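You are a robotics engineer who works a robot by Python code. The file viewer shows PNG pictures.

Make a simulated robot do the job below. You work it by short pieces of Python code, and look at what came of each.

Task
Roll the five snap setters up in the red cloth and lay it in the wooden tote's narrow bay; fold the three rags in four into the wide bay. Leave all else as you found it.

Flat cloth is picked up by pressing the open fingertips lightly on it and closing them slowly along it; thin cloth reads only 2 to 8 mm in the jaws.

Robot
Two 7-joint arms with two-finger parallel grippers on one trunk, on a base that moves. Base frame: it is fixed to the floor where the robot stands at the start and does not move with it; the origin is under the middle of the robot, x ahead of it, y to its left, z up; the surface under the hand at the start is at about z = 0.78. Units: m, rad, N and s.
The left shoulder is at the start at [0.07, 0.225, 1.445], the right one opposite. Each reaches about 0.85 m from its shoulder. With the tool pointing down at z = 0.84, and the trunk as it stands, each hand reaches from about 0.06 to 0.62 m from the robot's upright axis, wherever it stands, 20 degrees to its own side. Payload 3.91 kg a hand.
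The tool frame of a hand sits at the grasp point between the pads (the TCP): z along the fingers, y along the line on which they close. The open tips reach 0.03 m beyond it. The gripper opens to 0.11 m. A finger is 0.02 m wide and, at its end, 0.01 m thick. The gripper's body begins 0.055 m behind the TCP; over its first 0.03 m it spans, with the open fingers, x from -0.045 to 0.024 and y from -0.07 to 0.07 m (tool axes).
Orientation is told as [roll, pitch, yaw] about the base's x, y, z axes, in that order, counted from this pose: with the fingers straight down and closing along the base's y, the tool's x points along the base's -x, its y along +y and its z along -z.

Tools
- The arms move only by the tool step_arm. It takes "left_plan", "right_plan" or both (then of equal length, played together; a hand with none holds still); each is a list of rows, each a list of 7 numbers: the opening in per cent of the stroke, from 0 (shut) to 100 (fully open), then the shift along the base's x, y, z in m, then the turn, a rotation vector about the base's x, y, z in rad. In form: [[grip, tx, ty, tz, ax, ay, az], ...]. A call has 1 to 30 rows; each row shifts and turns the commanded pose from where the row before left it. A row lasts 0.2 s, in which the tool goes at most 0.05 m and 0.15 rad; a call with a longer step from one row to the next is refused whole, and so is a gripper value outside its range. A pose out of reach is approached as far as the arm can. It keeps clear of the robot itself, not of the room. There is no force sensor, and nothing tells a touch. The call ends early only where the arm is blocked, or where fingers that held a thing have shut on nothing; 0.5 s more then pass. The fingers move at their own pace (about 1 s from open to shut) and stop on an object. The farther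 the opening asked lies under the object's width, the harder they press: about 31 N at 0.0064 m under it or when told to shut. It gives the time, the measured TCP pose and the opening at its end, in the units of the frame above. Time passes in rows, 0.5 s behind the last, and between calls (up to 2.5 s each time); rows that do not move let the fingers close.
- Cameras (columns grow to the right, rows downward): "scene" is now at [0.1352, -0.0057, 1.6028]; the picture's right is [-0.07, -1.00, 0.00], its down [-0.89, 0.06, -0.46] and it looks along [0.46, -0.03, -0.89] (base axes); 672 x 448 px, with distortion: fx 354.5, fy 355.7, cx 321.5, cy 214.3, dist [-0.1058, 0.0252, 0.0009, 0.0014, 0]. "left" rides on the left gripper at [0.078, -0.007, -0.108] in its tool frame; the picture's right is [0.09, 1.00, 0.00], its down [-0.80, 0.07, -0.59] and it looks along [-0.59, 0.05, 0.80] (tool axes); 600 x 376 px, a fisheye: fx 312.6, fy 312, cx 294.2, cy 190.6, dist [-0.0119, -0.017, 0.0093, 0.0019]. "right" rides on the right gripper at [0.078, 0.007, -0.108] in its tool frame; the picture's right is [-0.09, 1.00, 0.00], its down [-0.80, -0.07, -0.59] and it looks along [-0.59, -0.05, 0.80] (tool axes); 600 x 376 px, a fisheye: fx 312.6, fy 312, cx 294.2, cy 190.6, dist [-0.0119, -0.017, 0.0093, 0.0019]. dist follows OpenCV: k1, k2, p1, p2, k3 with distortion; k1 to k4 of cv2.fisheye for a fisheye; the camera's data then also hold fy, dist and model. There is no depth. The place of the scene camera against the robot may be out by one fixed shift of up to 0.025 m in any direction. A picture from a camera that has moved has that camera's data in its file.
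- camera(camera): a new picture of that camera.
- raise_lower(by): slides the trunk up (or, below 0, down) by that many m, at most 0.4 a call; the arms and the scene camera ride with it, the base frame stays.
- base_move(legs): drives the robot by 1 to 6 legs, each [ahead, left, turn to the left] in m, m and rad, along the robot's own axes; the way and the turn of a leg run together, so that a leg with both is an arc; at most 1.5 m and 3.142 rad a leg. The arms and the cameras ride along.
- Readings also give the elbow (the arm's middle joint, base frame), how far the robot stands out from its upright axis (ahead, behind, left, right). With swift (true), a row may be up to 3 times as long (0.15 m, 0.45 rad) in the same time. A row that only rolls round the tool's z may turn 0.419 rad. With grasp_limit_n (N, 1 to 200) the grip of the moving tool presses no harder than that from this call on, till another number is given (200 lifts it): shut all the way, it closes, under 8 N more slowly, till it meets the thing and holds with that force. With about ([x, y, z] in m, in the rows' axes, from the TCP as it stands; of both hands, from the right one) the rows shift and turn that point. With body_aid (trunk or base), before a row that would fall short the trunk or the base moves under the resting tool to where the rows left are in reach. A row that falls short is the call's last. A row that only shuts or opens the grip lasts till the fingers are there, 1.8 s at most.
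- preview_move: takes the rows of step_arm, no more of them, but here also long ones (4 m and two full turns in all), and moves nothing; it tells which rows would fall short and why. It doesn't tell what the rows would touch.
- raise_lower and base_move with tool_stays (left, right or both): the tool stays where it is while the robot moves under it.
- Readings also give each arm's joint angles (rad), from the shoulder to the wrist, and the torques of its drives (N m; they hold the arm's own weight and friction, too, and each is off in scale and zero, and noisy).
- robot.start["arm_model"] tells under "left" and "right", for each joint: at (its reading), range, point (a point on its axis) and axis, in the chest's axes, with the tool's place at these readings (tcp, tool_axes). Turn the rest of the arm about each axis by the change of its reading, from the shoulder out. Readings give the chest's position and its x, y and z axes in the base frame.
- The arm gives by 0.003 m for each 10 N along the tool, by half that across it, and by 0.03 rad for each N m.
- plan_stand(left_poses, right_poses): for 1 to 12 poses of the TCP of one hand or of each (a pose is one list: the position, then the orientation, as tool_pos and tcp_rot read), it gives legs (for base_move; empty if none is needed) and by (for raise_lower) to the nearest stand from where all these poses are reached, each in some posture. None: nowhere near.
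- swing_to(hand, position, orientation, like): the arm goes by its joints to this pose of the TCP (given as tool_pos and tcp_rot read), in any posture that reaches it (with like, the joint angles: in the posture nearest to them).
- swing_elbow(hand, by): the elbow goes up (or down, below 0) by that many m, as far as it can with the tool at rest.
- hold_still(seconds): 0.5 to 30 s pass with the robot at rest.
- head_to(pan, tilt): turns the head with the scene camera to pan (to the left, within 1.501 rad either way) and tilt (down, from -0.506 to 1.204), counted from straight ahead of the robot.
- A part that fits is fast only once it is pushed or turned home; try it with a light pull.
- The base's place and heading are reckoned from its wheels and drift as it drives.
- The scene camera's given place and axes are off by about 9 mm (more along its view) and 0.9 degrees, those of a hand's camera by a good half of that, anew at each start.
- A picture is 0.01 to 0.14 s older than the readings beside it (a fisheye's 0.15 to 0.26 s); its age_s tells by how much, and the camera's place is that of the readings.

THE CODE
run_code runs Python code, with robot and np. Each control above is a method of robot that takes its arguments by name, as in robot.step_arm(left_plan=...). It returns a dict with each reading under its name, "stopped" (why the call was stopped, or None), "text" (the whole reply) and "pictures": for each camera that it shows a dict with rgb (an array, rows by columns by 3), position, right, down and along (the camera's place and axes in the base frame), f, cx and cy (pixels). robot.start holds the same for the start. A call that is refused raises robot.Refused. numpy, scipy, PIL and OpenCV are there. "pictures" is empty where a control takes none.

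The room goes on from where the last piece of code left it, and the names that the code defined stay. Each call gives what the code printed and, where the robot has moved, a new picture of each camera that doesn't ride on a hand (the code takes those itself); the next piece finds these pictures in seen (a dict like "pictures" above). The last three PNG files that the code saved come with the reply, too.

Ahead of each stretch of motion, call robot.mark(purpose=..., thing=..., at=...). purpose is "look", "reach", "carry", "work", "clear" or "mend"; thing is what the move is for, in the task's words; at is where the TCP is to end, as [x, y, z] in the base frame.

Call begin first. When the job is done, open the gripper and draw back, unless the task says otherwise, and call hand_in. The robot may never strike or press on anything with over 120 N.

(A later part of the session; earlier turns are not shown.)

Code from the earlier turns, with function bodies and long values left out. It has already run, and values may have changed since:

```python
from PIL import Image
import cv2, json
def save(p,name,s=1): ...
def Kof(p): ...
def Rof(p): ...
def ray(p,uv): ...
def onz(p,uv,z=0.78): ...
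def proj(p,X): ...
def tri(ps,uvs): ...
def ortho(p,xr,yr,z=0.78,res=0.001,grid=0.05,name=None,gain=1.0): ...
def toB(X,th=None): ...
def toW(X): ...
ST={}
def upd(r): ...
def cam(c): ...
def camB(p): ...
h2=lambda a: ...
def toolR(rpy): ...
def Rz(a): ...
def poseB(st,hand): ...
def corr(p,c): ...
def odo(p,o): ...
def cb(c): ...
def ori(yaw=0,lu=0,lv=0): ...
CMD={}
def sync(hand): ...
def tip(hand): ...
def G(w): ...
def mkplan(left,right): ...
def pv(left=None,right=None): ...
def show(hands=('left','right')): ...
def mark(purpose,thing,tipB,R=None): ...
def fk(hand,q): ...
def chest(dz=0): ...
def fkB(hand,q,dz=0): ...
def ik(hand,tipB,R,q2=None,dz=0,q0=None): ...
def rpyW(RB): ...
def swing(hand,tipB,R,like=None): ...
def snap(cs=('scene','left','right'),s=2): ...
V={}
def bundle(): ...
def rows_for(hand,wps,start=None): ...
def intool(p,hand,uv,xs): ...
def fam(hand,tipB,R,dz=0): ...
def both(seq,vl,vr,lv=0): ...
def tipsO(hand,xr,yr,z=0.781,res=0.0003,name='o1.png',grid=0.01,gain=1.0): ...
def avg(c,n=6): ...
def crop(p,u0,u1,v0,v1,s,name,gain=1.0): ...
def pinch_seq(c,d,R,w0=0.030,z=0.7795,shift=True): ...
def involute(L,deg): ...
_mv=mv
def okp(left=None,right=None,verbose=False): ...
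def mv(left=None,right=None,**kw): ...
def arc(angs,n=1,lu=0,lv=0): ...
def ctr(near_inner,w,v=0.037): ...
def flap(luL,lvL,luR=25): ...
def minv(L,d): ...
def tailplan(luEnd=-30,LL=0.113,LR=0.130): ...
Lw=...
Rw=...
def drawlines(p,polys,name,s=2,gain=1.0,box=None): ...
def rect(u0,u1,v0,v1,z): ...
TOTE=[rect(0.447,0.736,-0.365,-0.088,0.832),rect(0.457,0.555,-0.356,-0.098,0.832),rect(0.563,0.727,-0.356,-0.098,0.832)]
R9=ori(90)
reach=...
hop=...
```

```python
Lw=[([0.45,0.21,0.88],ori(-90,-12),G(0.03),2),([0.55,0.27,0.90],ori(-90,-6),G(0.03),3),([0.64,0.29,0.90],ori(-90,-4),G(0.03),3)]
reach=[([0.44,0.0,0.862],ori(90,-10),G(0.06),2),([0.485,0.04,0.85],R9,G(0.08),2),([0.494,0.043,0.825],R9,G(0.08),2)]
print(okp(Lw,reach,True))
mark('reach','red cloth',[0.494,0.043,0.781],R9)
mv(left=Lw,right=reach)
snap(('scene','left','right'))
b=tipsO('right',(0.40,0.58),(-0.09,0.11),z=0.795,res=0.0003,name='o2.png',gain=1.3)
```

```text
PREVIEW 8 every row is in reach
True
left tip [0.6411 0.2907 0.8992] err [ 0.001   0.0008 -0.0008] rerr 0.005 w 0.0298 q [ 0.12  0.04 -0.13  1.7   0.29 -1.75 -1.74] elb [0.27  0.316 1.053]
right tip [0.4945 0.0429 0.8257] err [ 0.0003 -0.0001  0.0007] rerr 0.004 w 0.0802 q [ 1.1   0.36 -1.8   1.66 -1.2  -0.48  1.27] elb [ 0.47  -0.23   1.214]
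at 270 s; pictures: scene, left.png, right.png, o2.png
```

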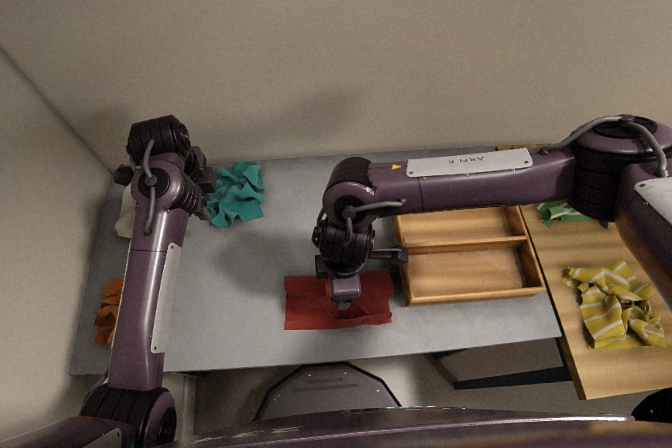

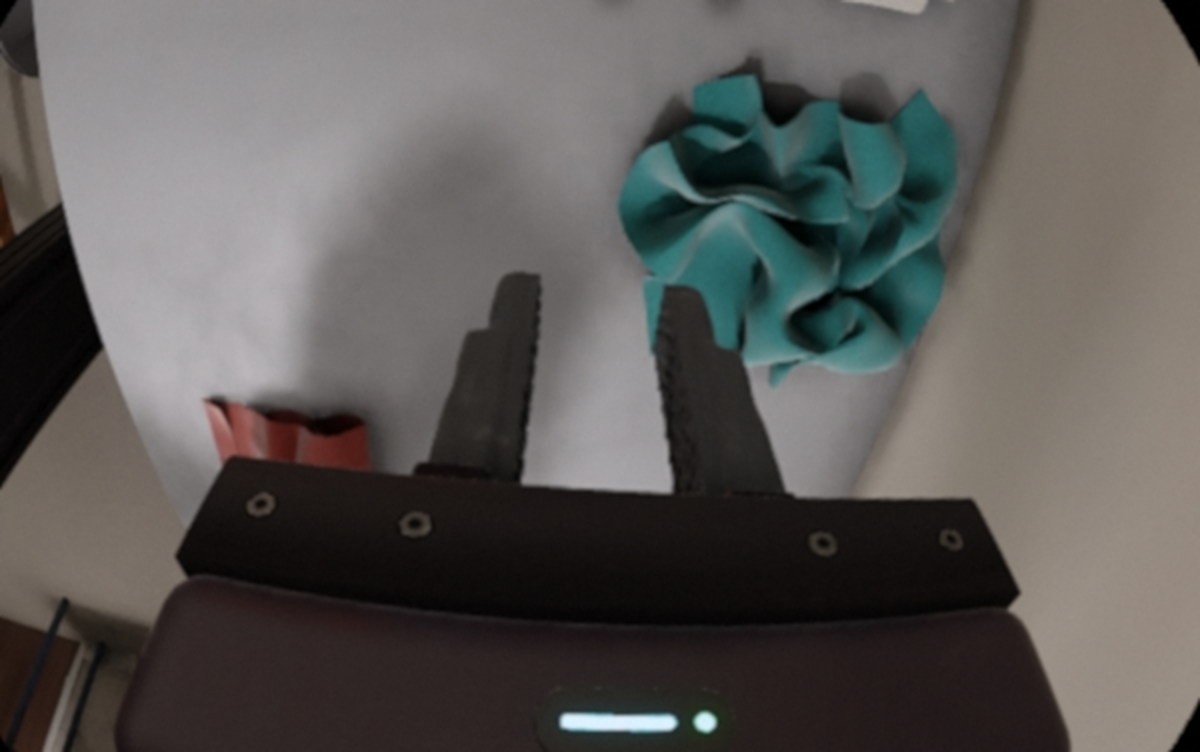

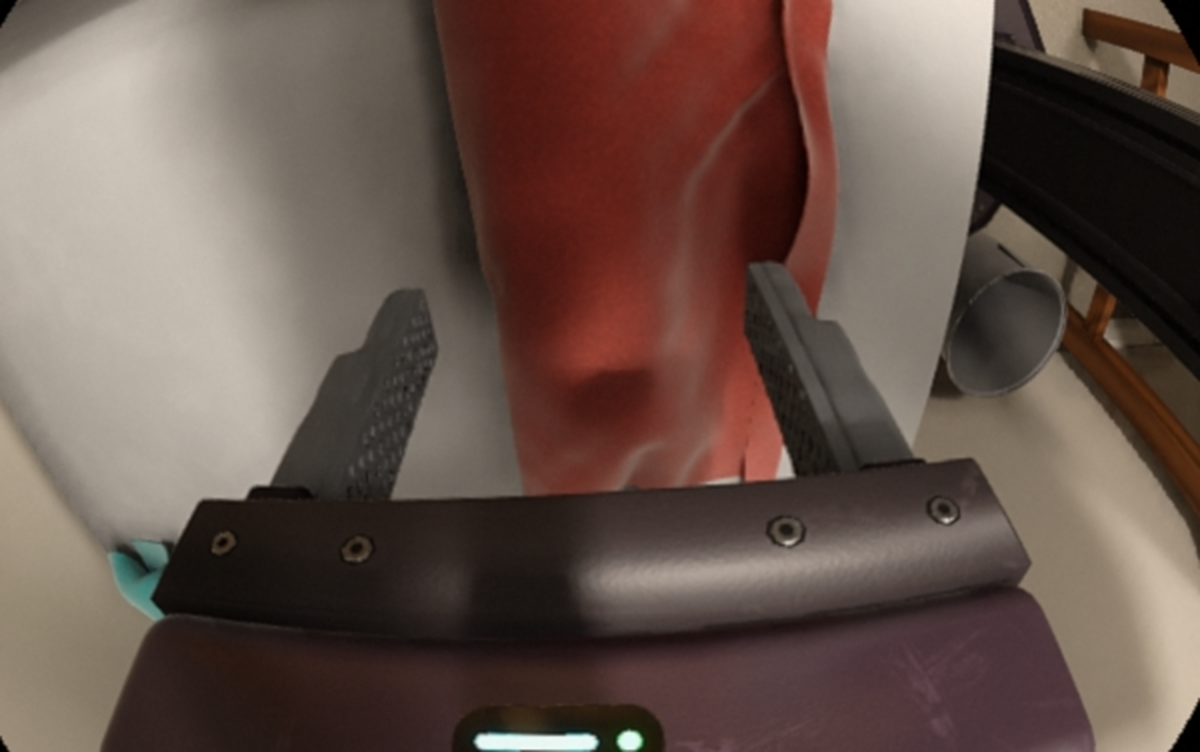

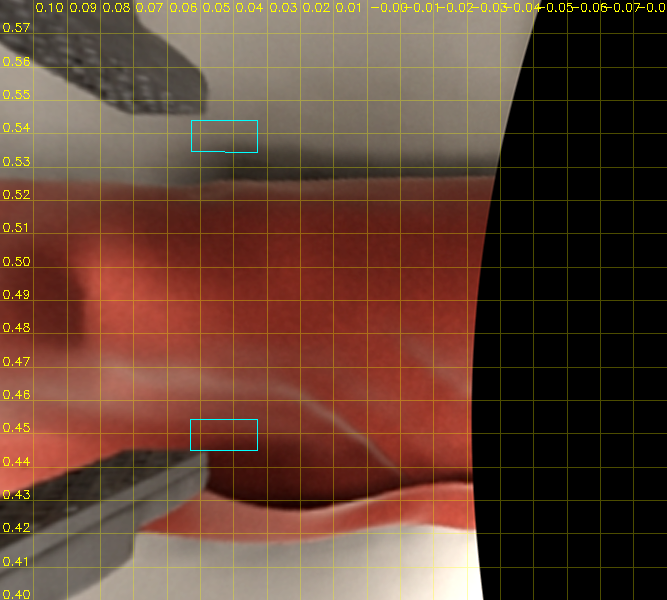

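```python
Rw=[([0.495,0.043,0.795],R9,G(0.078),2),([0.495,0.043,0.7808],R9,G(0.074),2),([0.495,0.043,0.7808],R9,G(0.064),1),([0.495,0.043,0.7806],R9,G(0.056),1),([0.495,0.043,0.7806],R9,0,1)]
mv(right=Rw,grasp_limit_n=200)
snap(('scene','right'))
b=tipsO('right',(0.40,0.58),(-0.09,0.11),z=0.795,res=0.0003,name='o2.png',gain=1.3)
print([l for l in ST['text'].split('\n')][:40])
```

```text
STOPPED: stopped in row 7 (right hand): the arm was blocked; the commanded pose is now the measured one
NOTE ['stopped in row 7 (right hand): the arm was blocked; the commanded pose is now the measured one']
right tip [0.4949 0.0445 0.7836] err [0. 0. 0.] rerr 0.000 w 0.0334 q [ 1.03  0.33 -1.84  1.54 -1.08 -0.5   1.16] elb [ 0.461 -0.223  1.195]
Traceback (most recent call last):
  File "code105", line 2, in <module>
    mv(right=Rw,grasp_limit_n=200)
    ~~^^^^^^^^^^^^^^^^^^^^^^^^^^^^
  File "code47", line 10, in mv
    if not _mv(left,right,**kw): raise RuntimeError('move ended early')
                                 ^^^^^^^^^^^^^^^^^^^^^^^^^^^^^^^^^^^^^^
RuntimeError: move ended early
at 273 s; pictures: scene
```

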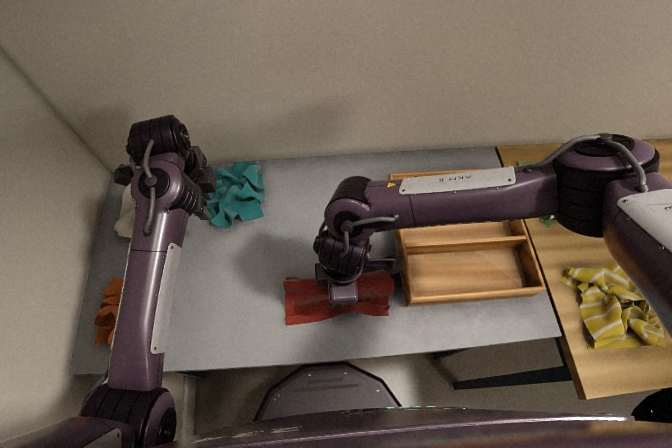

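```python
print(ST['text'])
snap(('scene','right','left'))
c=ortho(avg('scene',4),(0.38,0.60),(-0.10,0.20),z=0.79,res=0.0003,grid=0.01,name='o3.png',gain=1.4)
save(V['right'],'right.png',2);save(V['left'],'left.png',2)
```

```text
Traceback (most recent call last):
  File "code106", line 1, in <module>
    print(ST['text'])
          ~~^^^^^^^^
KeyError: 'text'
at 273 s; pictures: none, as the robot has not moved
```

```python
print({k:(np.round(v,4) if not isinstance(v,(str,dict,type(None))) else '') for k,v in ST.items() if k.startswith('right')})
snap(('scene','right','left'))
c=ortho(avg('scene',4),(0.38,0.60),(-0.10,0.20),z=0.79,res=0.0003,grid=0.01,name='o3.png',gain=1.4)
save(V['right'],'right.png',2);save(V['left'],'left.png',2)
```

```text
{'right_tool_pos': array([ 0.4936, -0.0549,  0.8136]), 'right_tcp_rot': array([-0.007, -0.007,  1.37 ]), 'right_grip_width': np.float64(0.0334), 'right_joint angles': array([ 1.035,  0.328, -1.841,  1.541, -1.084, -0.499,  1.159]), 'right_joint torques': array([13.13, -1.19,  5.8 ,  3.17, -0.09,  0.2 , -0.11]), 'right_elbow': array([ 0.408, -0.31 ,  1.195]), 'right hand out of reach, approached as far as the arm can': '', "right joints allow a turn about the tool's z of": array([ 5.061, -4.538])}
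at 276 s; pictures: o3.png, right.png, left.png
```

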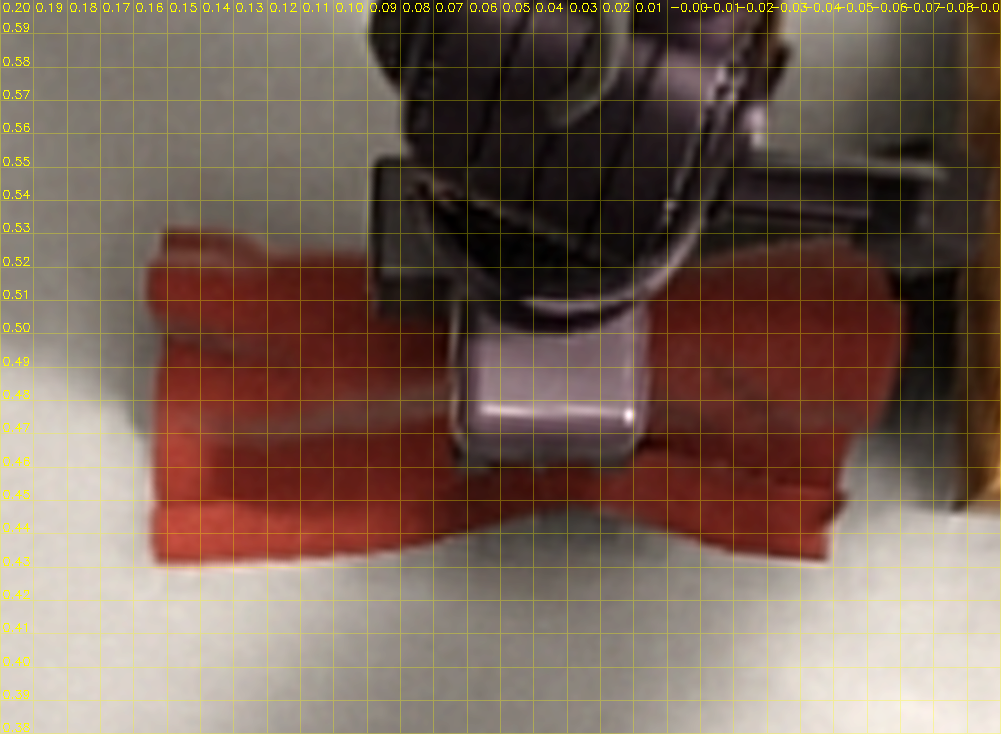

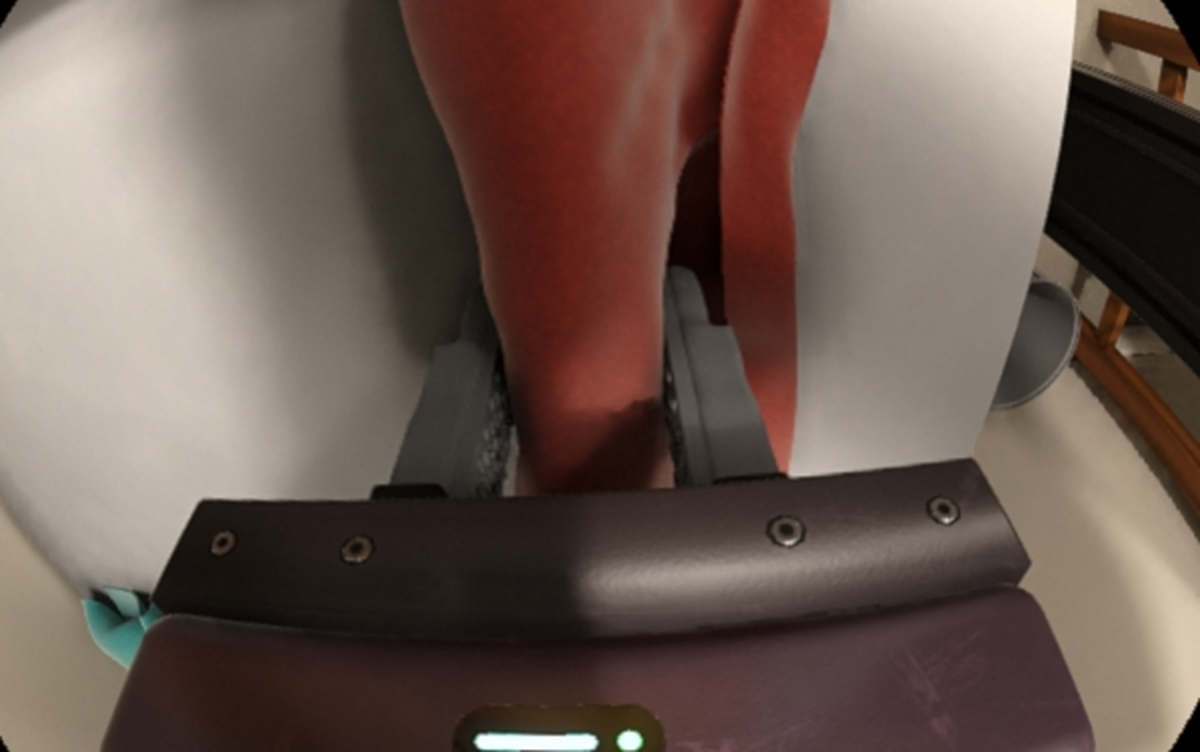

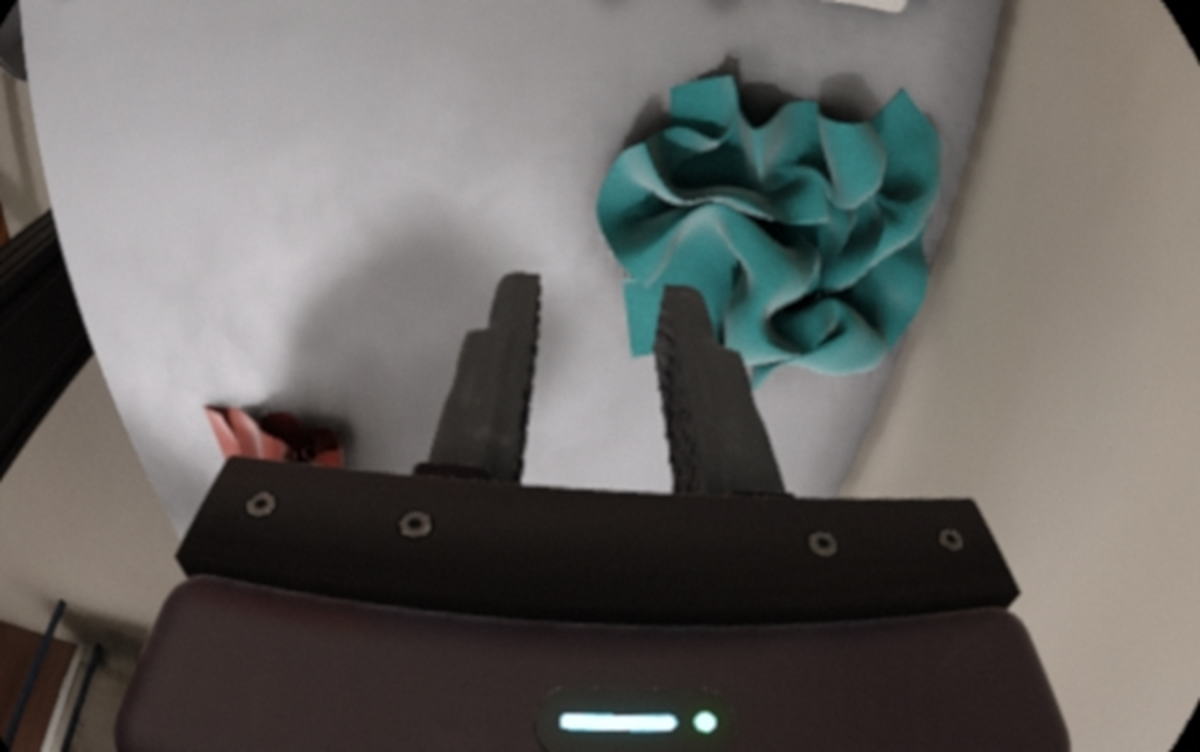

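```python
sync('right');CMD['right']
print(CMD['right'])
hop=[([0.497,0.044,0.84],R9,0,1),([0.503,0.035,0.88],R9,0,1),([0.515,0.005,0.908],R9,0,1),([0.54,-0.13,0.915],R9,0,3),([0.548,-0.20,0.905],R9,0,2),([0.547,-0.226,0.882],R9,0,1),([0.538,-0.229,0.86],R9,0,1),([0.517,-0.229,0.84],R9,0,1),([0.507,-0.229,0.82],R9,0,1),([0.499,-0.229,0.803],R9,0,1),([0.498,-0.229,0.7945],R9,0,1)]
lift=[([0.495,0.0445,0.80],R9,0,2)]
assert okp(None,lift+hop,True)
mark('carry','red cloth with the five snap setters',hop[-1][0],R9)
ok=_mv(right=lift)
w=ST['right_grip_width'];print('w',w)
if ok and w>0.0305:
    _mv(right=hop)
snap(('scene','right'))
```

```text
(array([0.4947, 0.0443, 0.8136]), array([[-0.0008, -1.    ,  0.007 ],
       [-1.    ,  0.0008,  0.007 ],
       [-0.007 , -0.007 , -1.    ]]), 0.0)
PREVIEW 16 every row is in reach
right tip [0.4951 0.0442 0.7995] err [ 0.0003 -0.0002 -0.0005] rerr 0.007 w 0.0294 q [ 1.06  0.33 -1.82  1.57 -1.15 -0.48  1.2 ] elb [ 0.465 -0.223  1.201]
w 0.0294
at 277 s; pictures: scene, scene.png, right.png
```

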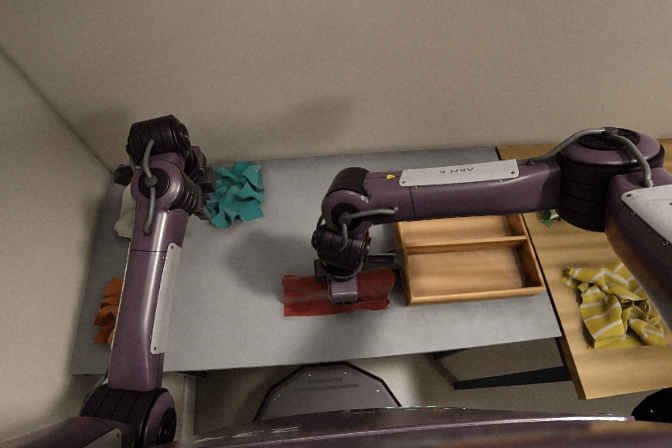

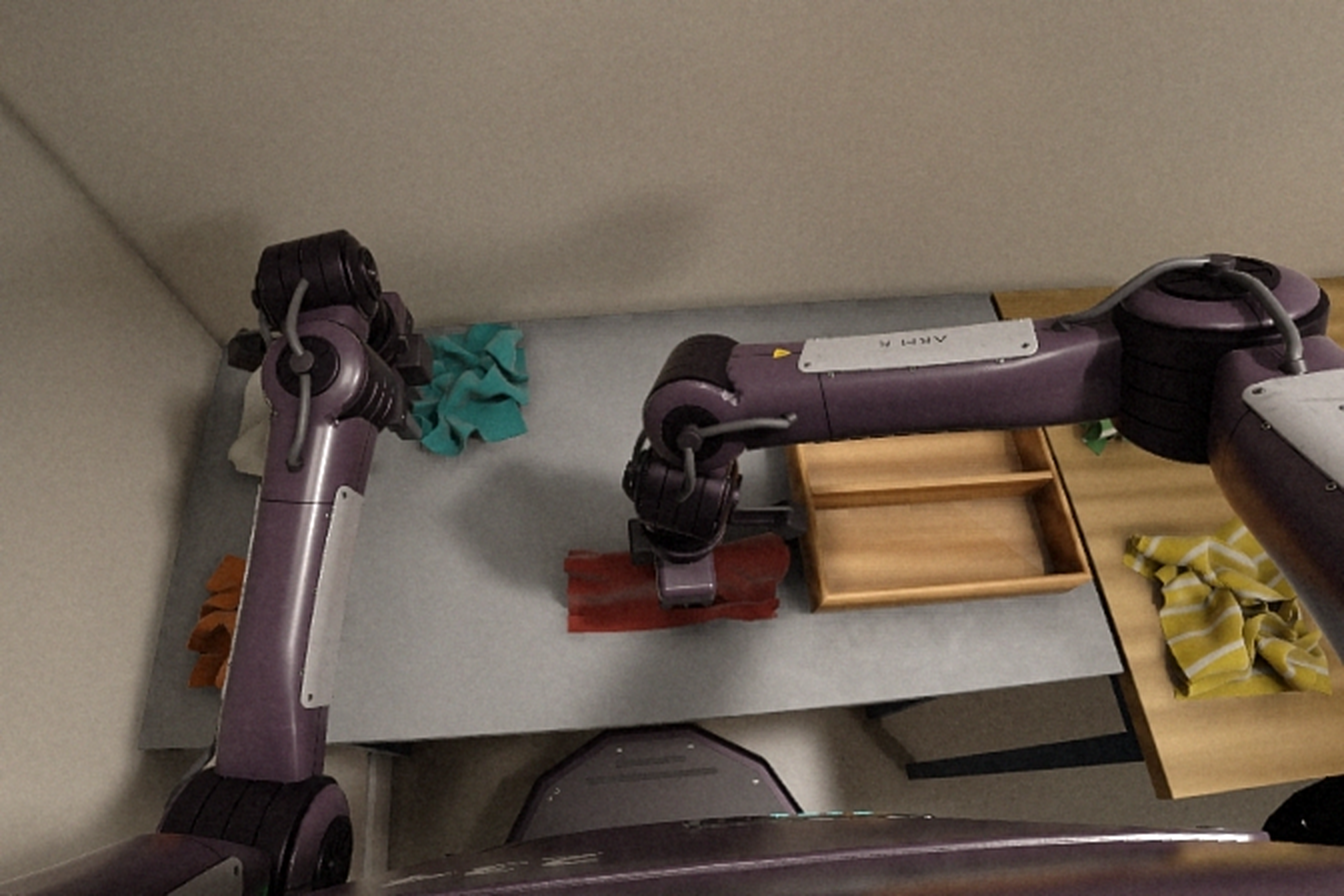

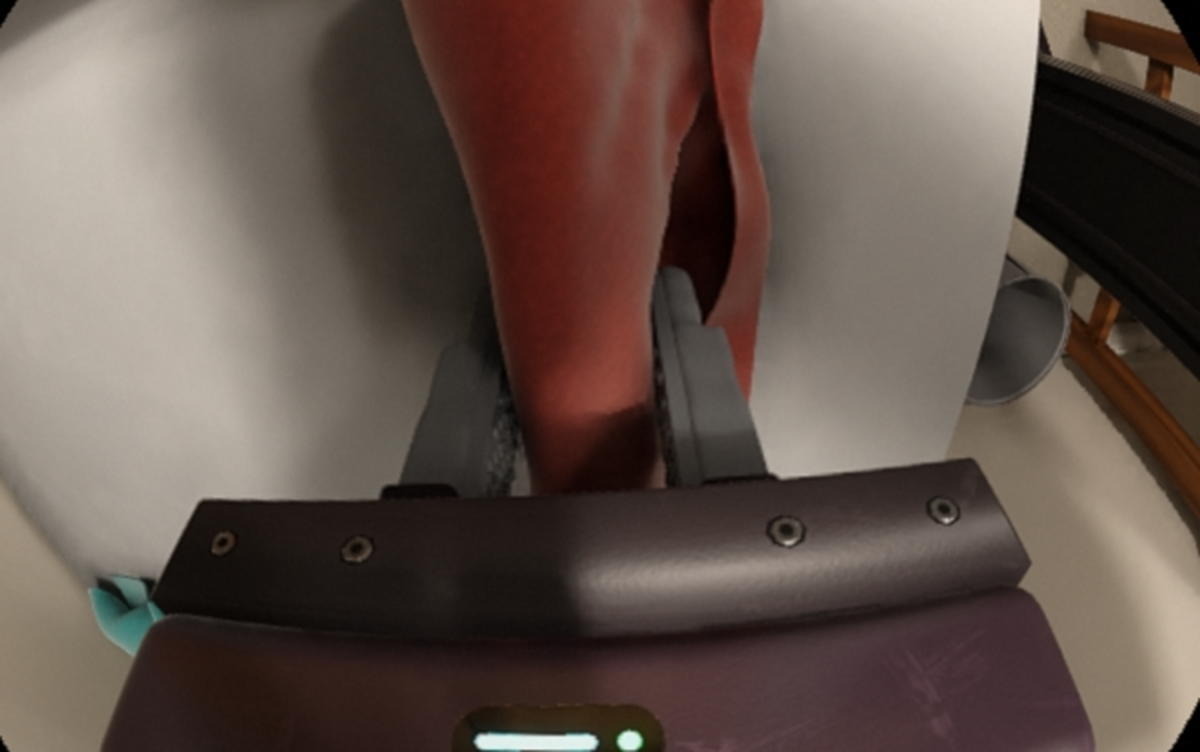

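```python
p0=cb('right');l0=cb('left')
ws=[]
for i in range(3):
    r=upd(robot.hold_still(seconds=0.7));ws.append(r['right_grip_width'])
print(ws,np.round(ST['right_joint torques'],2))
snap(('scene','right','left'))
crop(V['left'],80,200,170,250,8,'c1.png',1.8)
d=np.hstack([p0['rgb'][0:260,170:430],V['right']['rgb'][0:260,170:430]]);Image.fromarray(cv2.resize(d,None,fx=2.4,fy=2.4)).save('c2.png')
c=ortho(avg('scene',4),(0.38,0.60),(-0.10,0.20),z=0.81,res=0.0003,grid=0.01,name='o3.png',gain=1.4)
```

```text
[0.0294, 0.0294, 0.0294] [14.26 -1.84  7.    3.6  -0.09 -0.01 -0.07]
at 279 s; pictures: scene, c1.png, c2.png, o3.png
```

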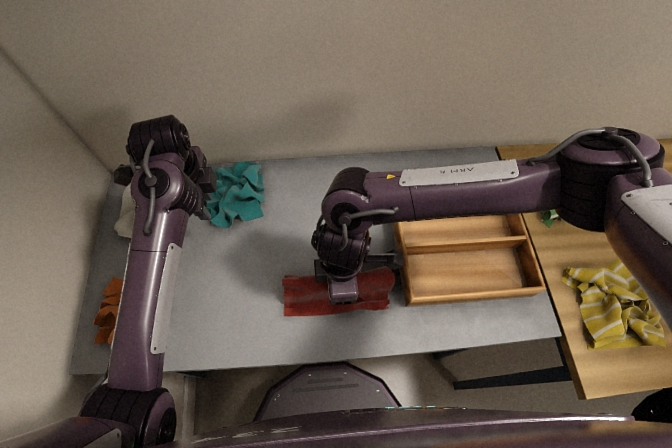

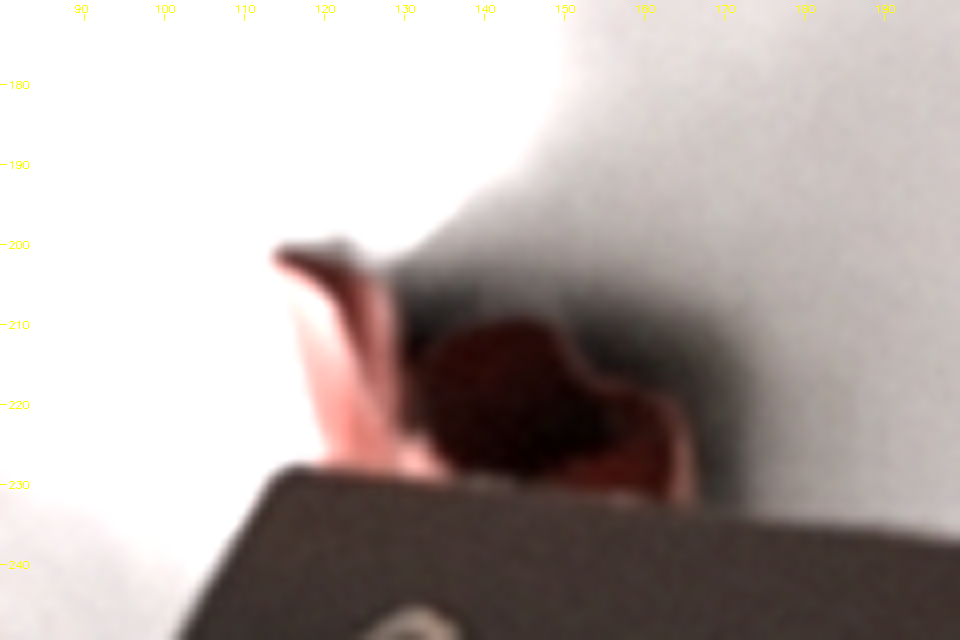

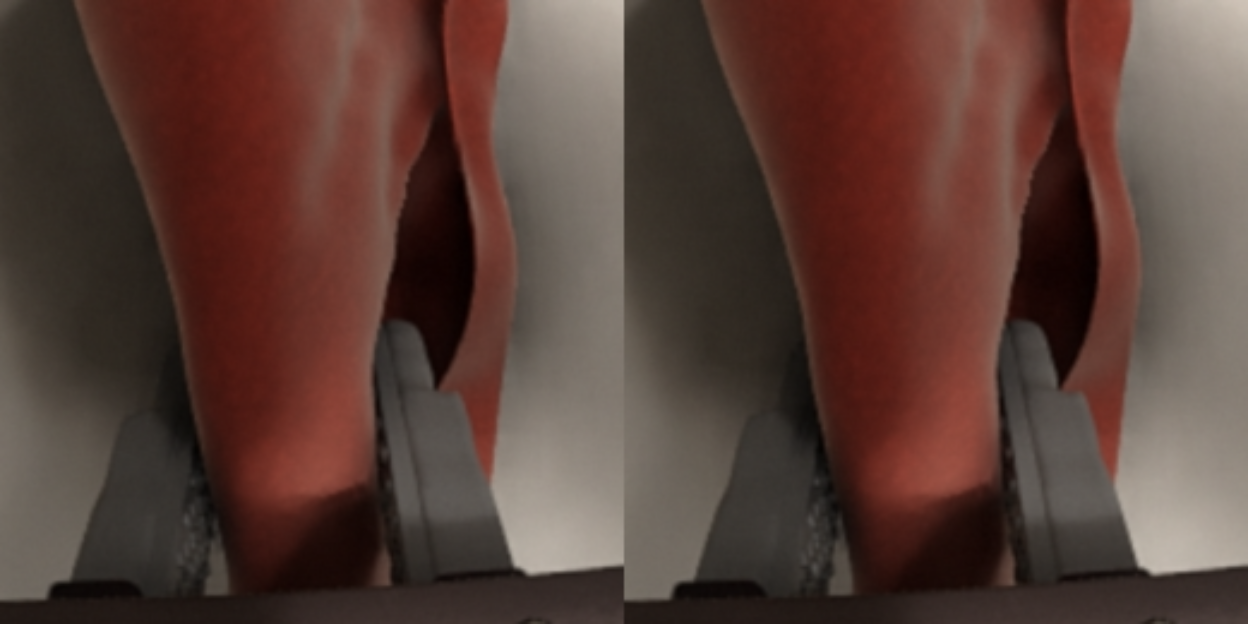

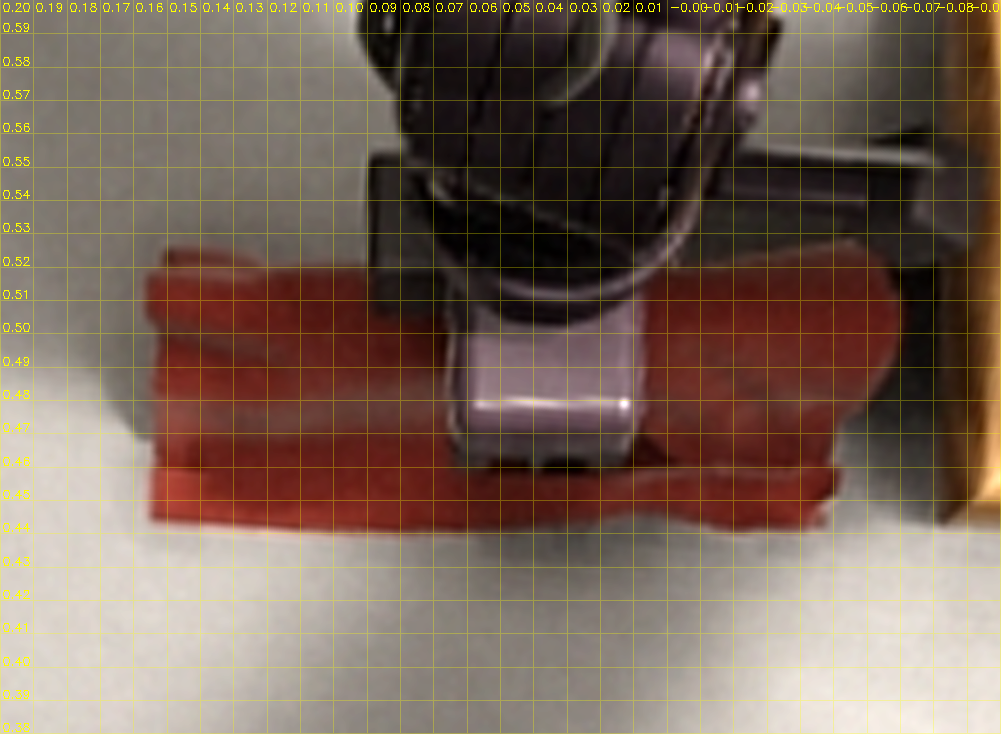

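```python
up=[([0.496,0.044,0.83],R9,0,2)]
hop=[([0.501,0.04,0.872],R9,0,1),([0.512,0.018,0.907],R9,0,1),([0.538,-0.12,0.918],R9,0,3),([0.548,-0.198,0.908],R9,0,2),([0.547,-0.226,0.884],R9,0,1),([0.538,-0.229,0.862],R9,0,1),([0.518,-0.229,0.842],R9,0,1),([0.508,-0.229,0.822],R9,0,1),([0.500,-0.229,0.807],R9,0,1),([0.499,-0.229,0.798],R9,0,1)]
assert okp(None,up+hop,True)
ok=_mv(right=up)
w=ST['right_grip_width'];print('w',w)
if ok and w>0.0275:
    _mv(right=hop)
snap(('scene','right'))
```

```text
long rows right 0.0518 0.0
PREVIEW 15 every row is in reach
right tip [0.4956 0.0436 0.8294] err [-0.0001 -0.0003 -0.0006] rerr 0.010 w 0.0288 q [ 1.09  0.35 -1.78  1.65 -1.23 -0.47  1.26] elb [ 0.469 -0.229  1.213]
w 0.0288
  long rows right 0.0518 0.0
Traceback (most recent call last):
  File "code110", line 7, in <module>
    _mv(right=hop)
    ~~~^^^^^^^^^^^
  File "code15", line 34, in mv
    r=upd(robot.step_arm(**{h+'_plan':v[i:i+30] for h,v in pl.items()},**kw))
          ~~~~~~~~~~~~~~^^^^^^^^^^^^^^^^^^^^^^^^^^^^^^^^^^^^^^^^^^^^^^^^^^^^
Refused: row 4 steps farther than a row can; nothing moved
at 281 s; pictures: scene
```

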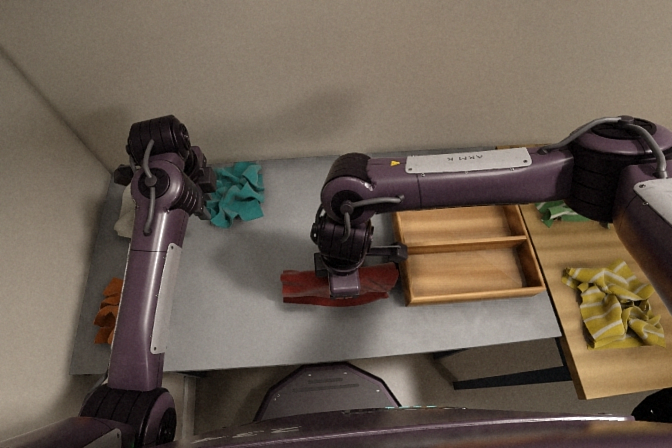

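```python
hop[2]=([0.538,-0.12,0.918],R9,0,4)
r=upd(robot.hold_still(seconds=0.5));w=r['right_grip_width'];print('w',w)
pl,end,n=mkplan(None,hop);a=np.array(pl['right']);print(n,np.linalg.norm(a[:,1:4],axis=1).max())
if w>0.027:
    _mv(right=hop)
snap(('scene','right'))
```

```text
w 0.0288
14 0.0427784992724149
right tip [ 0.5002 -0.2301  0.8017] err [ 0.0012 -0.001   0.0037] rerr 0.003 w 0.029 q [ 1.24  1.07 -2.06  1.77 -0.82 -0.3   0.62] elb [ 0.362 -0.399  1.287]
at 284 s; pictures: scene, scene.png, right.png
```

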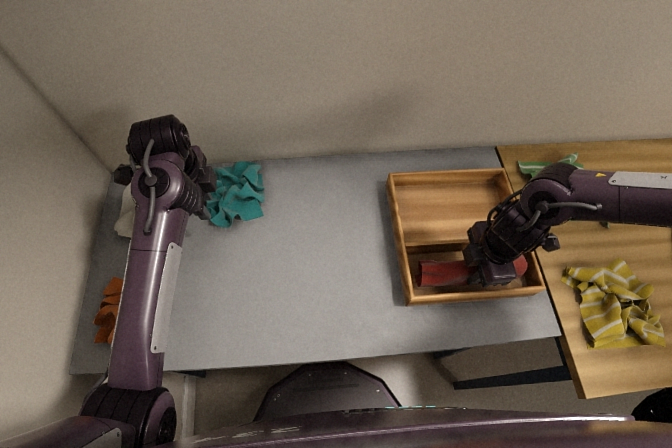

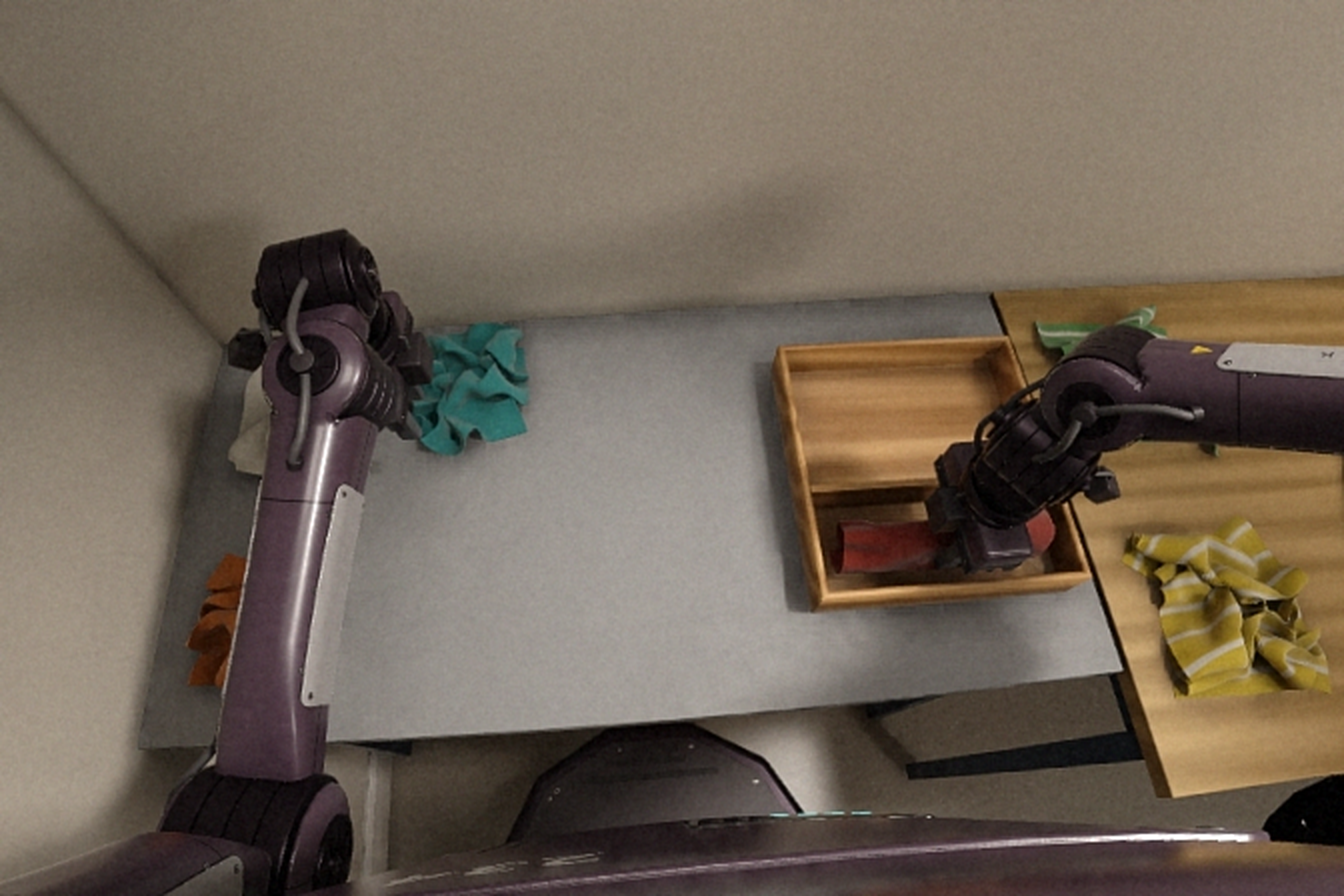

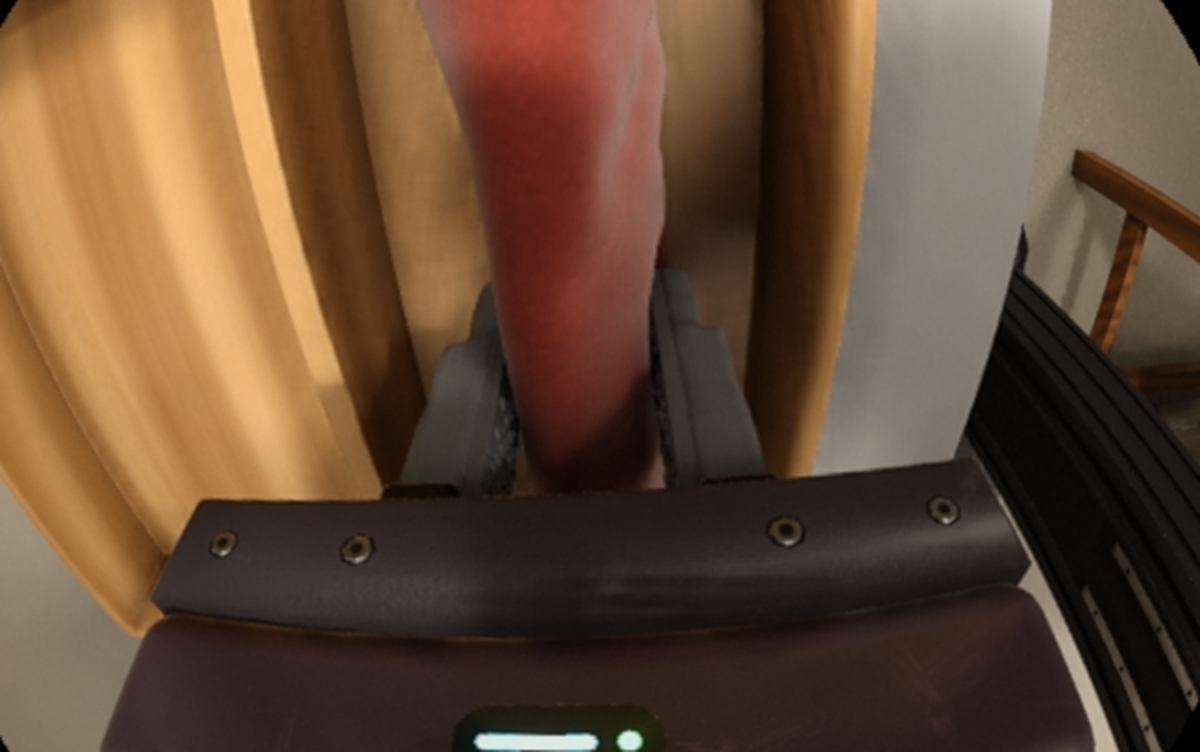

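```python
p=avg('right',3);V['right']=p
for nm,px,z in[('near floor',(762,100),0.787),('near floor',(752,330),0.787),('near top out',(868,150),0.832),('near top out',(825,400),0.832),('div floor',(360,100),0.787),('div floor',(420,370),0.787),('div top',(262,100),0.832),('div top',(335,360),0.832)]:
    print(nm,np.round(onz(p,h2(px),z),4))
b=tipsO('right',(0.42,0.60),(-0.32,-0.14),z=0.832,res=0.0003,name='o2.png',gain=1.3)
b=tipsO('right',(0.42,0.60),(-0.32,-0.14),z=0.787,res=0.0003,name='o1.png',gain=1.3)
```

```text
near floor [[ 0.4515 -0.2788  0.787 ]]
near floor [[ 0.4521 -0.2107  0.787 ]]
near top out [[ 0.4418 -0.2781  0.832 ]]
near top out [[ 0.4443 -0.2188  0.832 ]]
div floor [[ 0.5521 -0.2887  0.787 ]]
div floor [[ 0.5535 -0.2043  0.787 ]]
div top [[ 0.5545 -0.2989  0.832 ]]
div top [[ 0.555 -0.239  0.832]]
at 284 s; pictures: o2.png, o1.png
```

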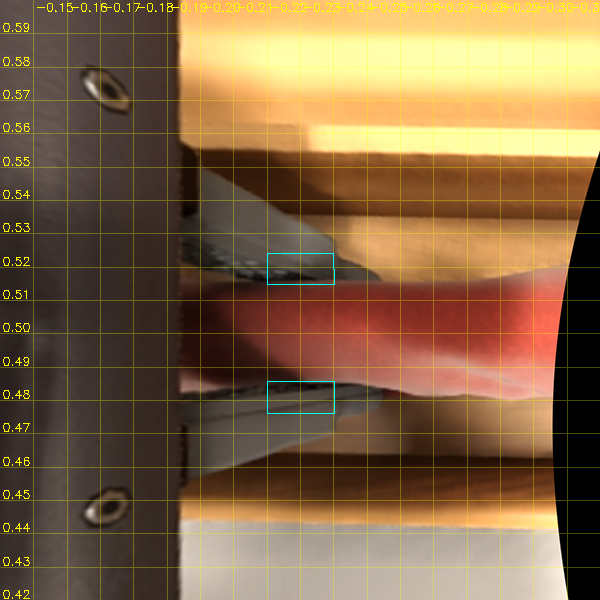

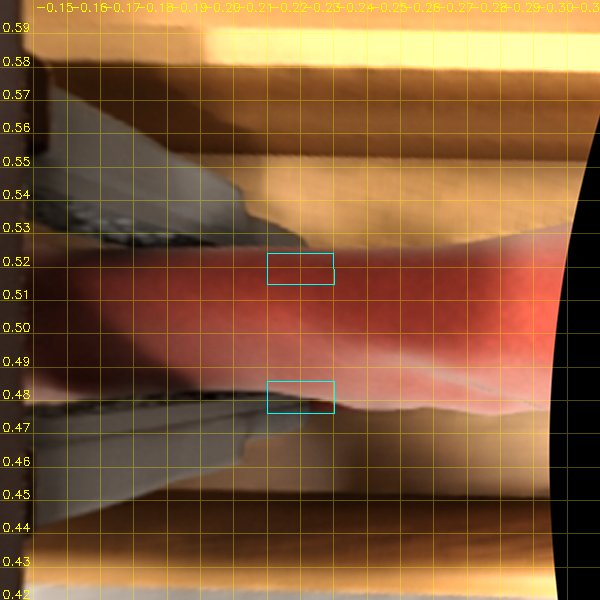

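```python
Rw=[([0.4995,-0.229,0.7985],R9,G(0.034),1),([0.500,-0.229,0.798],R9,G(0.040),1),([0.5005,-0.229,0.7975],R9,G(0.046),1),([0.501,-0.229,0.797],R9,G(0.052),1),([0.5015,-0.229,0.7965],R9,G(0.058),1),([0.502,-0.229,0.796],R9,G(0.065),2)]
mark('clear','red cloth with the five snap setters',[0.502,-0.229,0.87],R9)
mv(right=Rw)
snap(('scene','right'))
```

```text
right tip [ 0.5022 -0.2301  0.7961] err [ 0.0004 -0.0011  0.0001] rerr 0.009 w 0.0648 q [ 1.23  1.05 -2.06  1.74 -0.82 -0.29  0.62] elb [ 0.367 -0.396  1.284]
at 287 s; pictures: scene, scene.png, right.png
```

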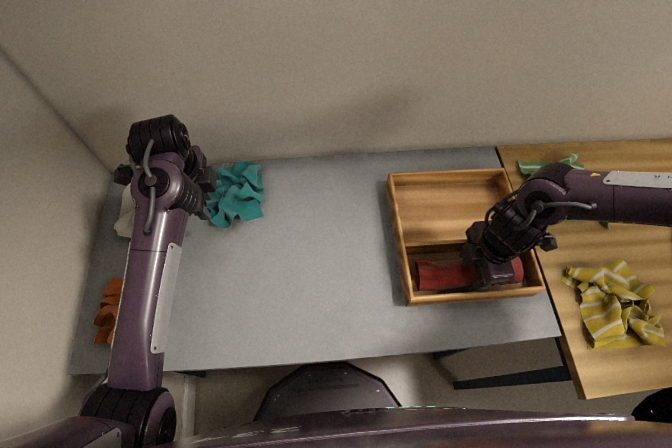

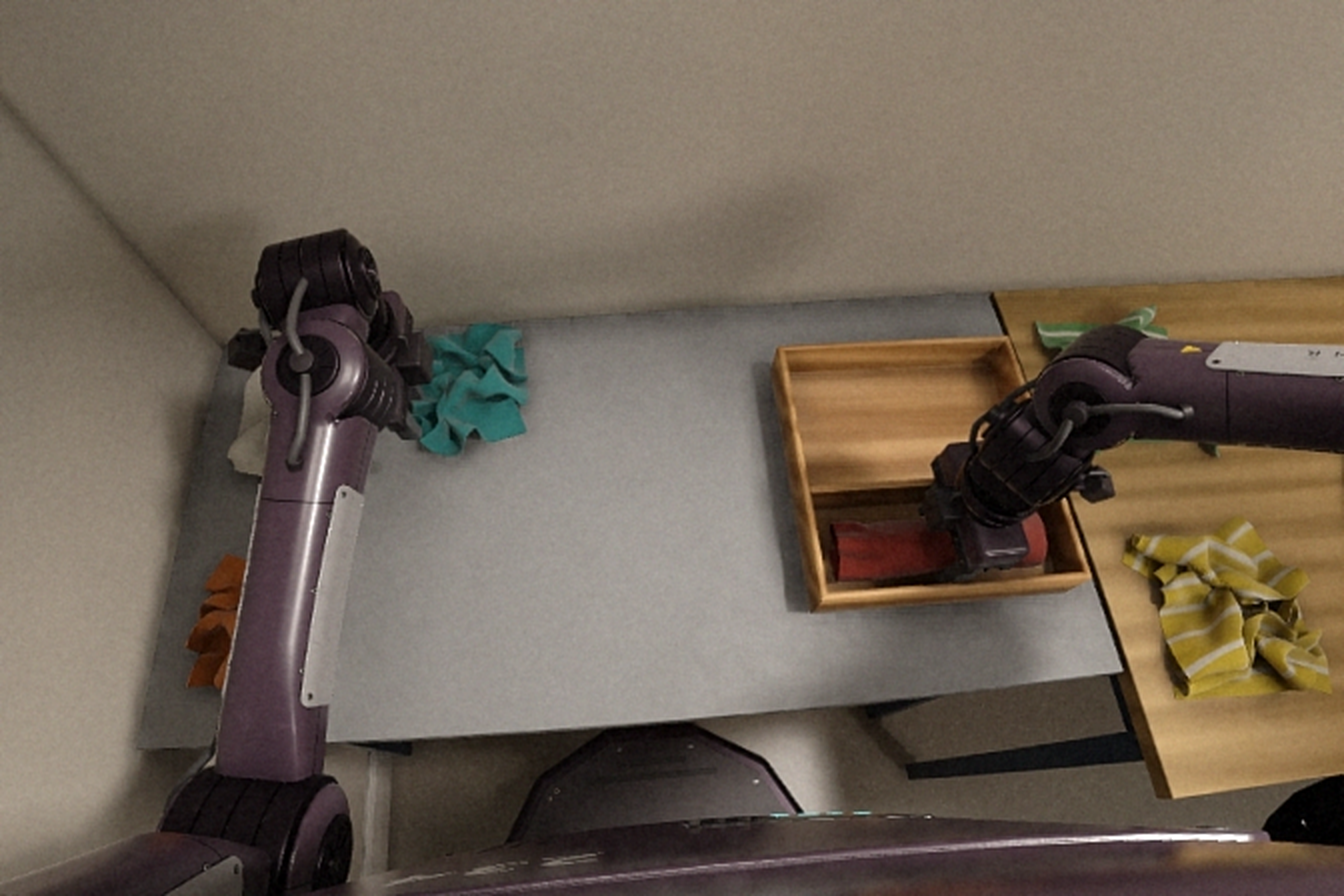

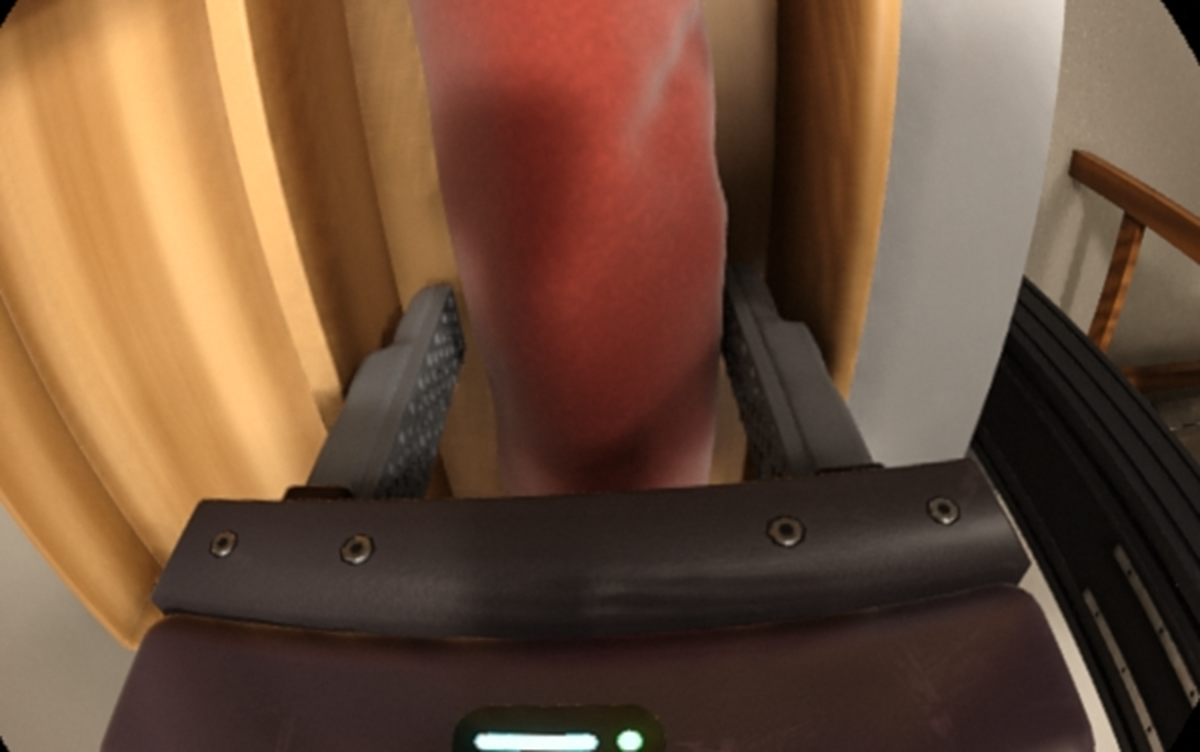

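```python
Rw=[([0.502,-0.229,0.82],R9,G(0.066),2),([0.503,-0.225,0.865],R9,G(0.066),2),([0.52,-0.17,0.91],ori(90,-2),G(0.05),2)]
Rw2=[([0.56,-0.06,0.92],ori(90,-5),G(0.035),3),([0.60,0.06,0.90],ori(90,-8),G(0.03),4)]
print(okp(None,Rw+Rw2,True))
mv(right=Rw,quiet=True)
V['rroll']=cb('right');save(V['rroll'],'c1.png',2)
mark('reach','teal rag',Rw2[-1][0],Rw2[-1][1])
mv(right=Rw2)
snap(('scene','right'))
```

```text
PREVIEW 13 every row is in reach
True
right tip [0.6003 0.0592 0.8999] err [ 0.0004 -0.001  -0.0001] rerr 0.005 w 0.0298 q [ 1.37  0.28 -1.83  1.58 -1.21 -0.33  1.28] elb [ 0.501 -0.209  1.284]
at 292 s; pictures: scene, c1.png, scene.png, right.png
```

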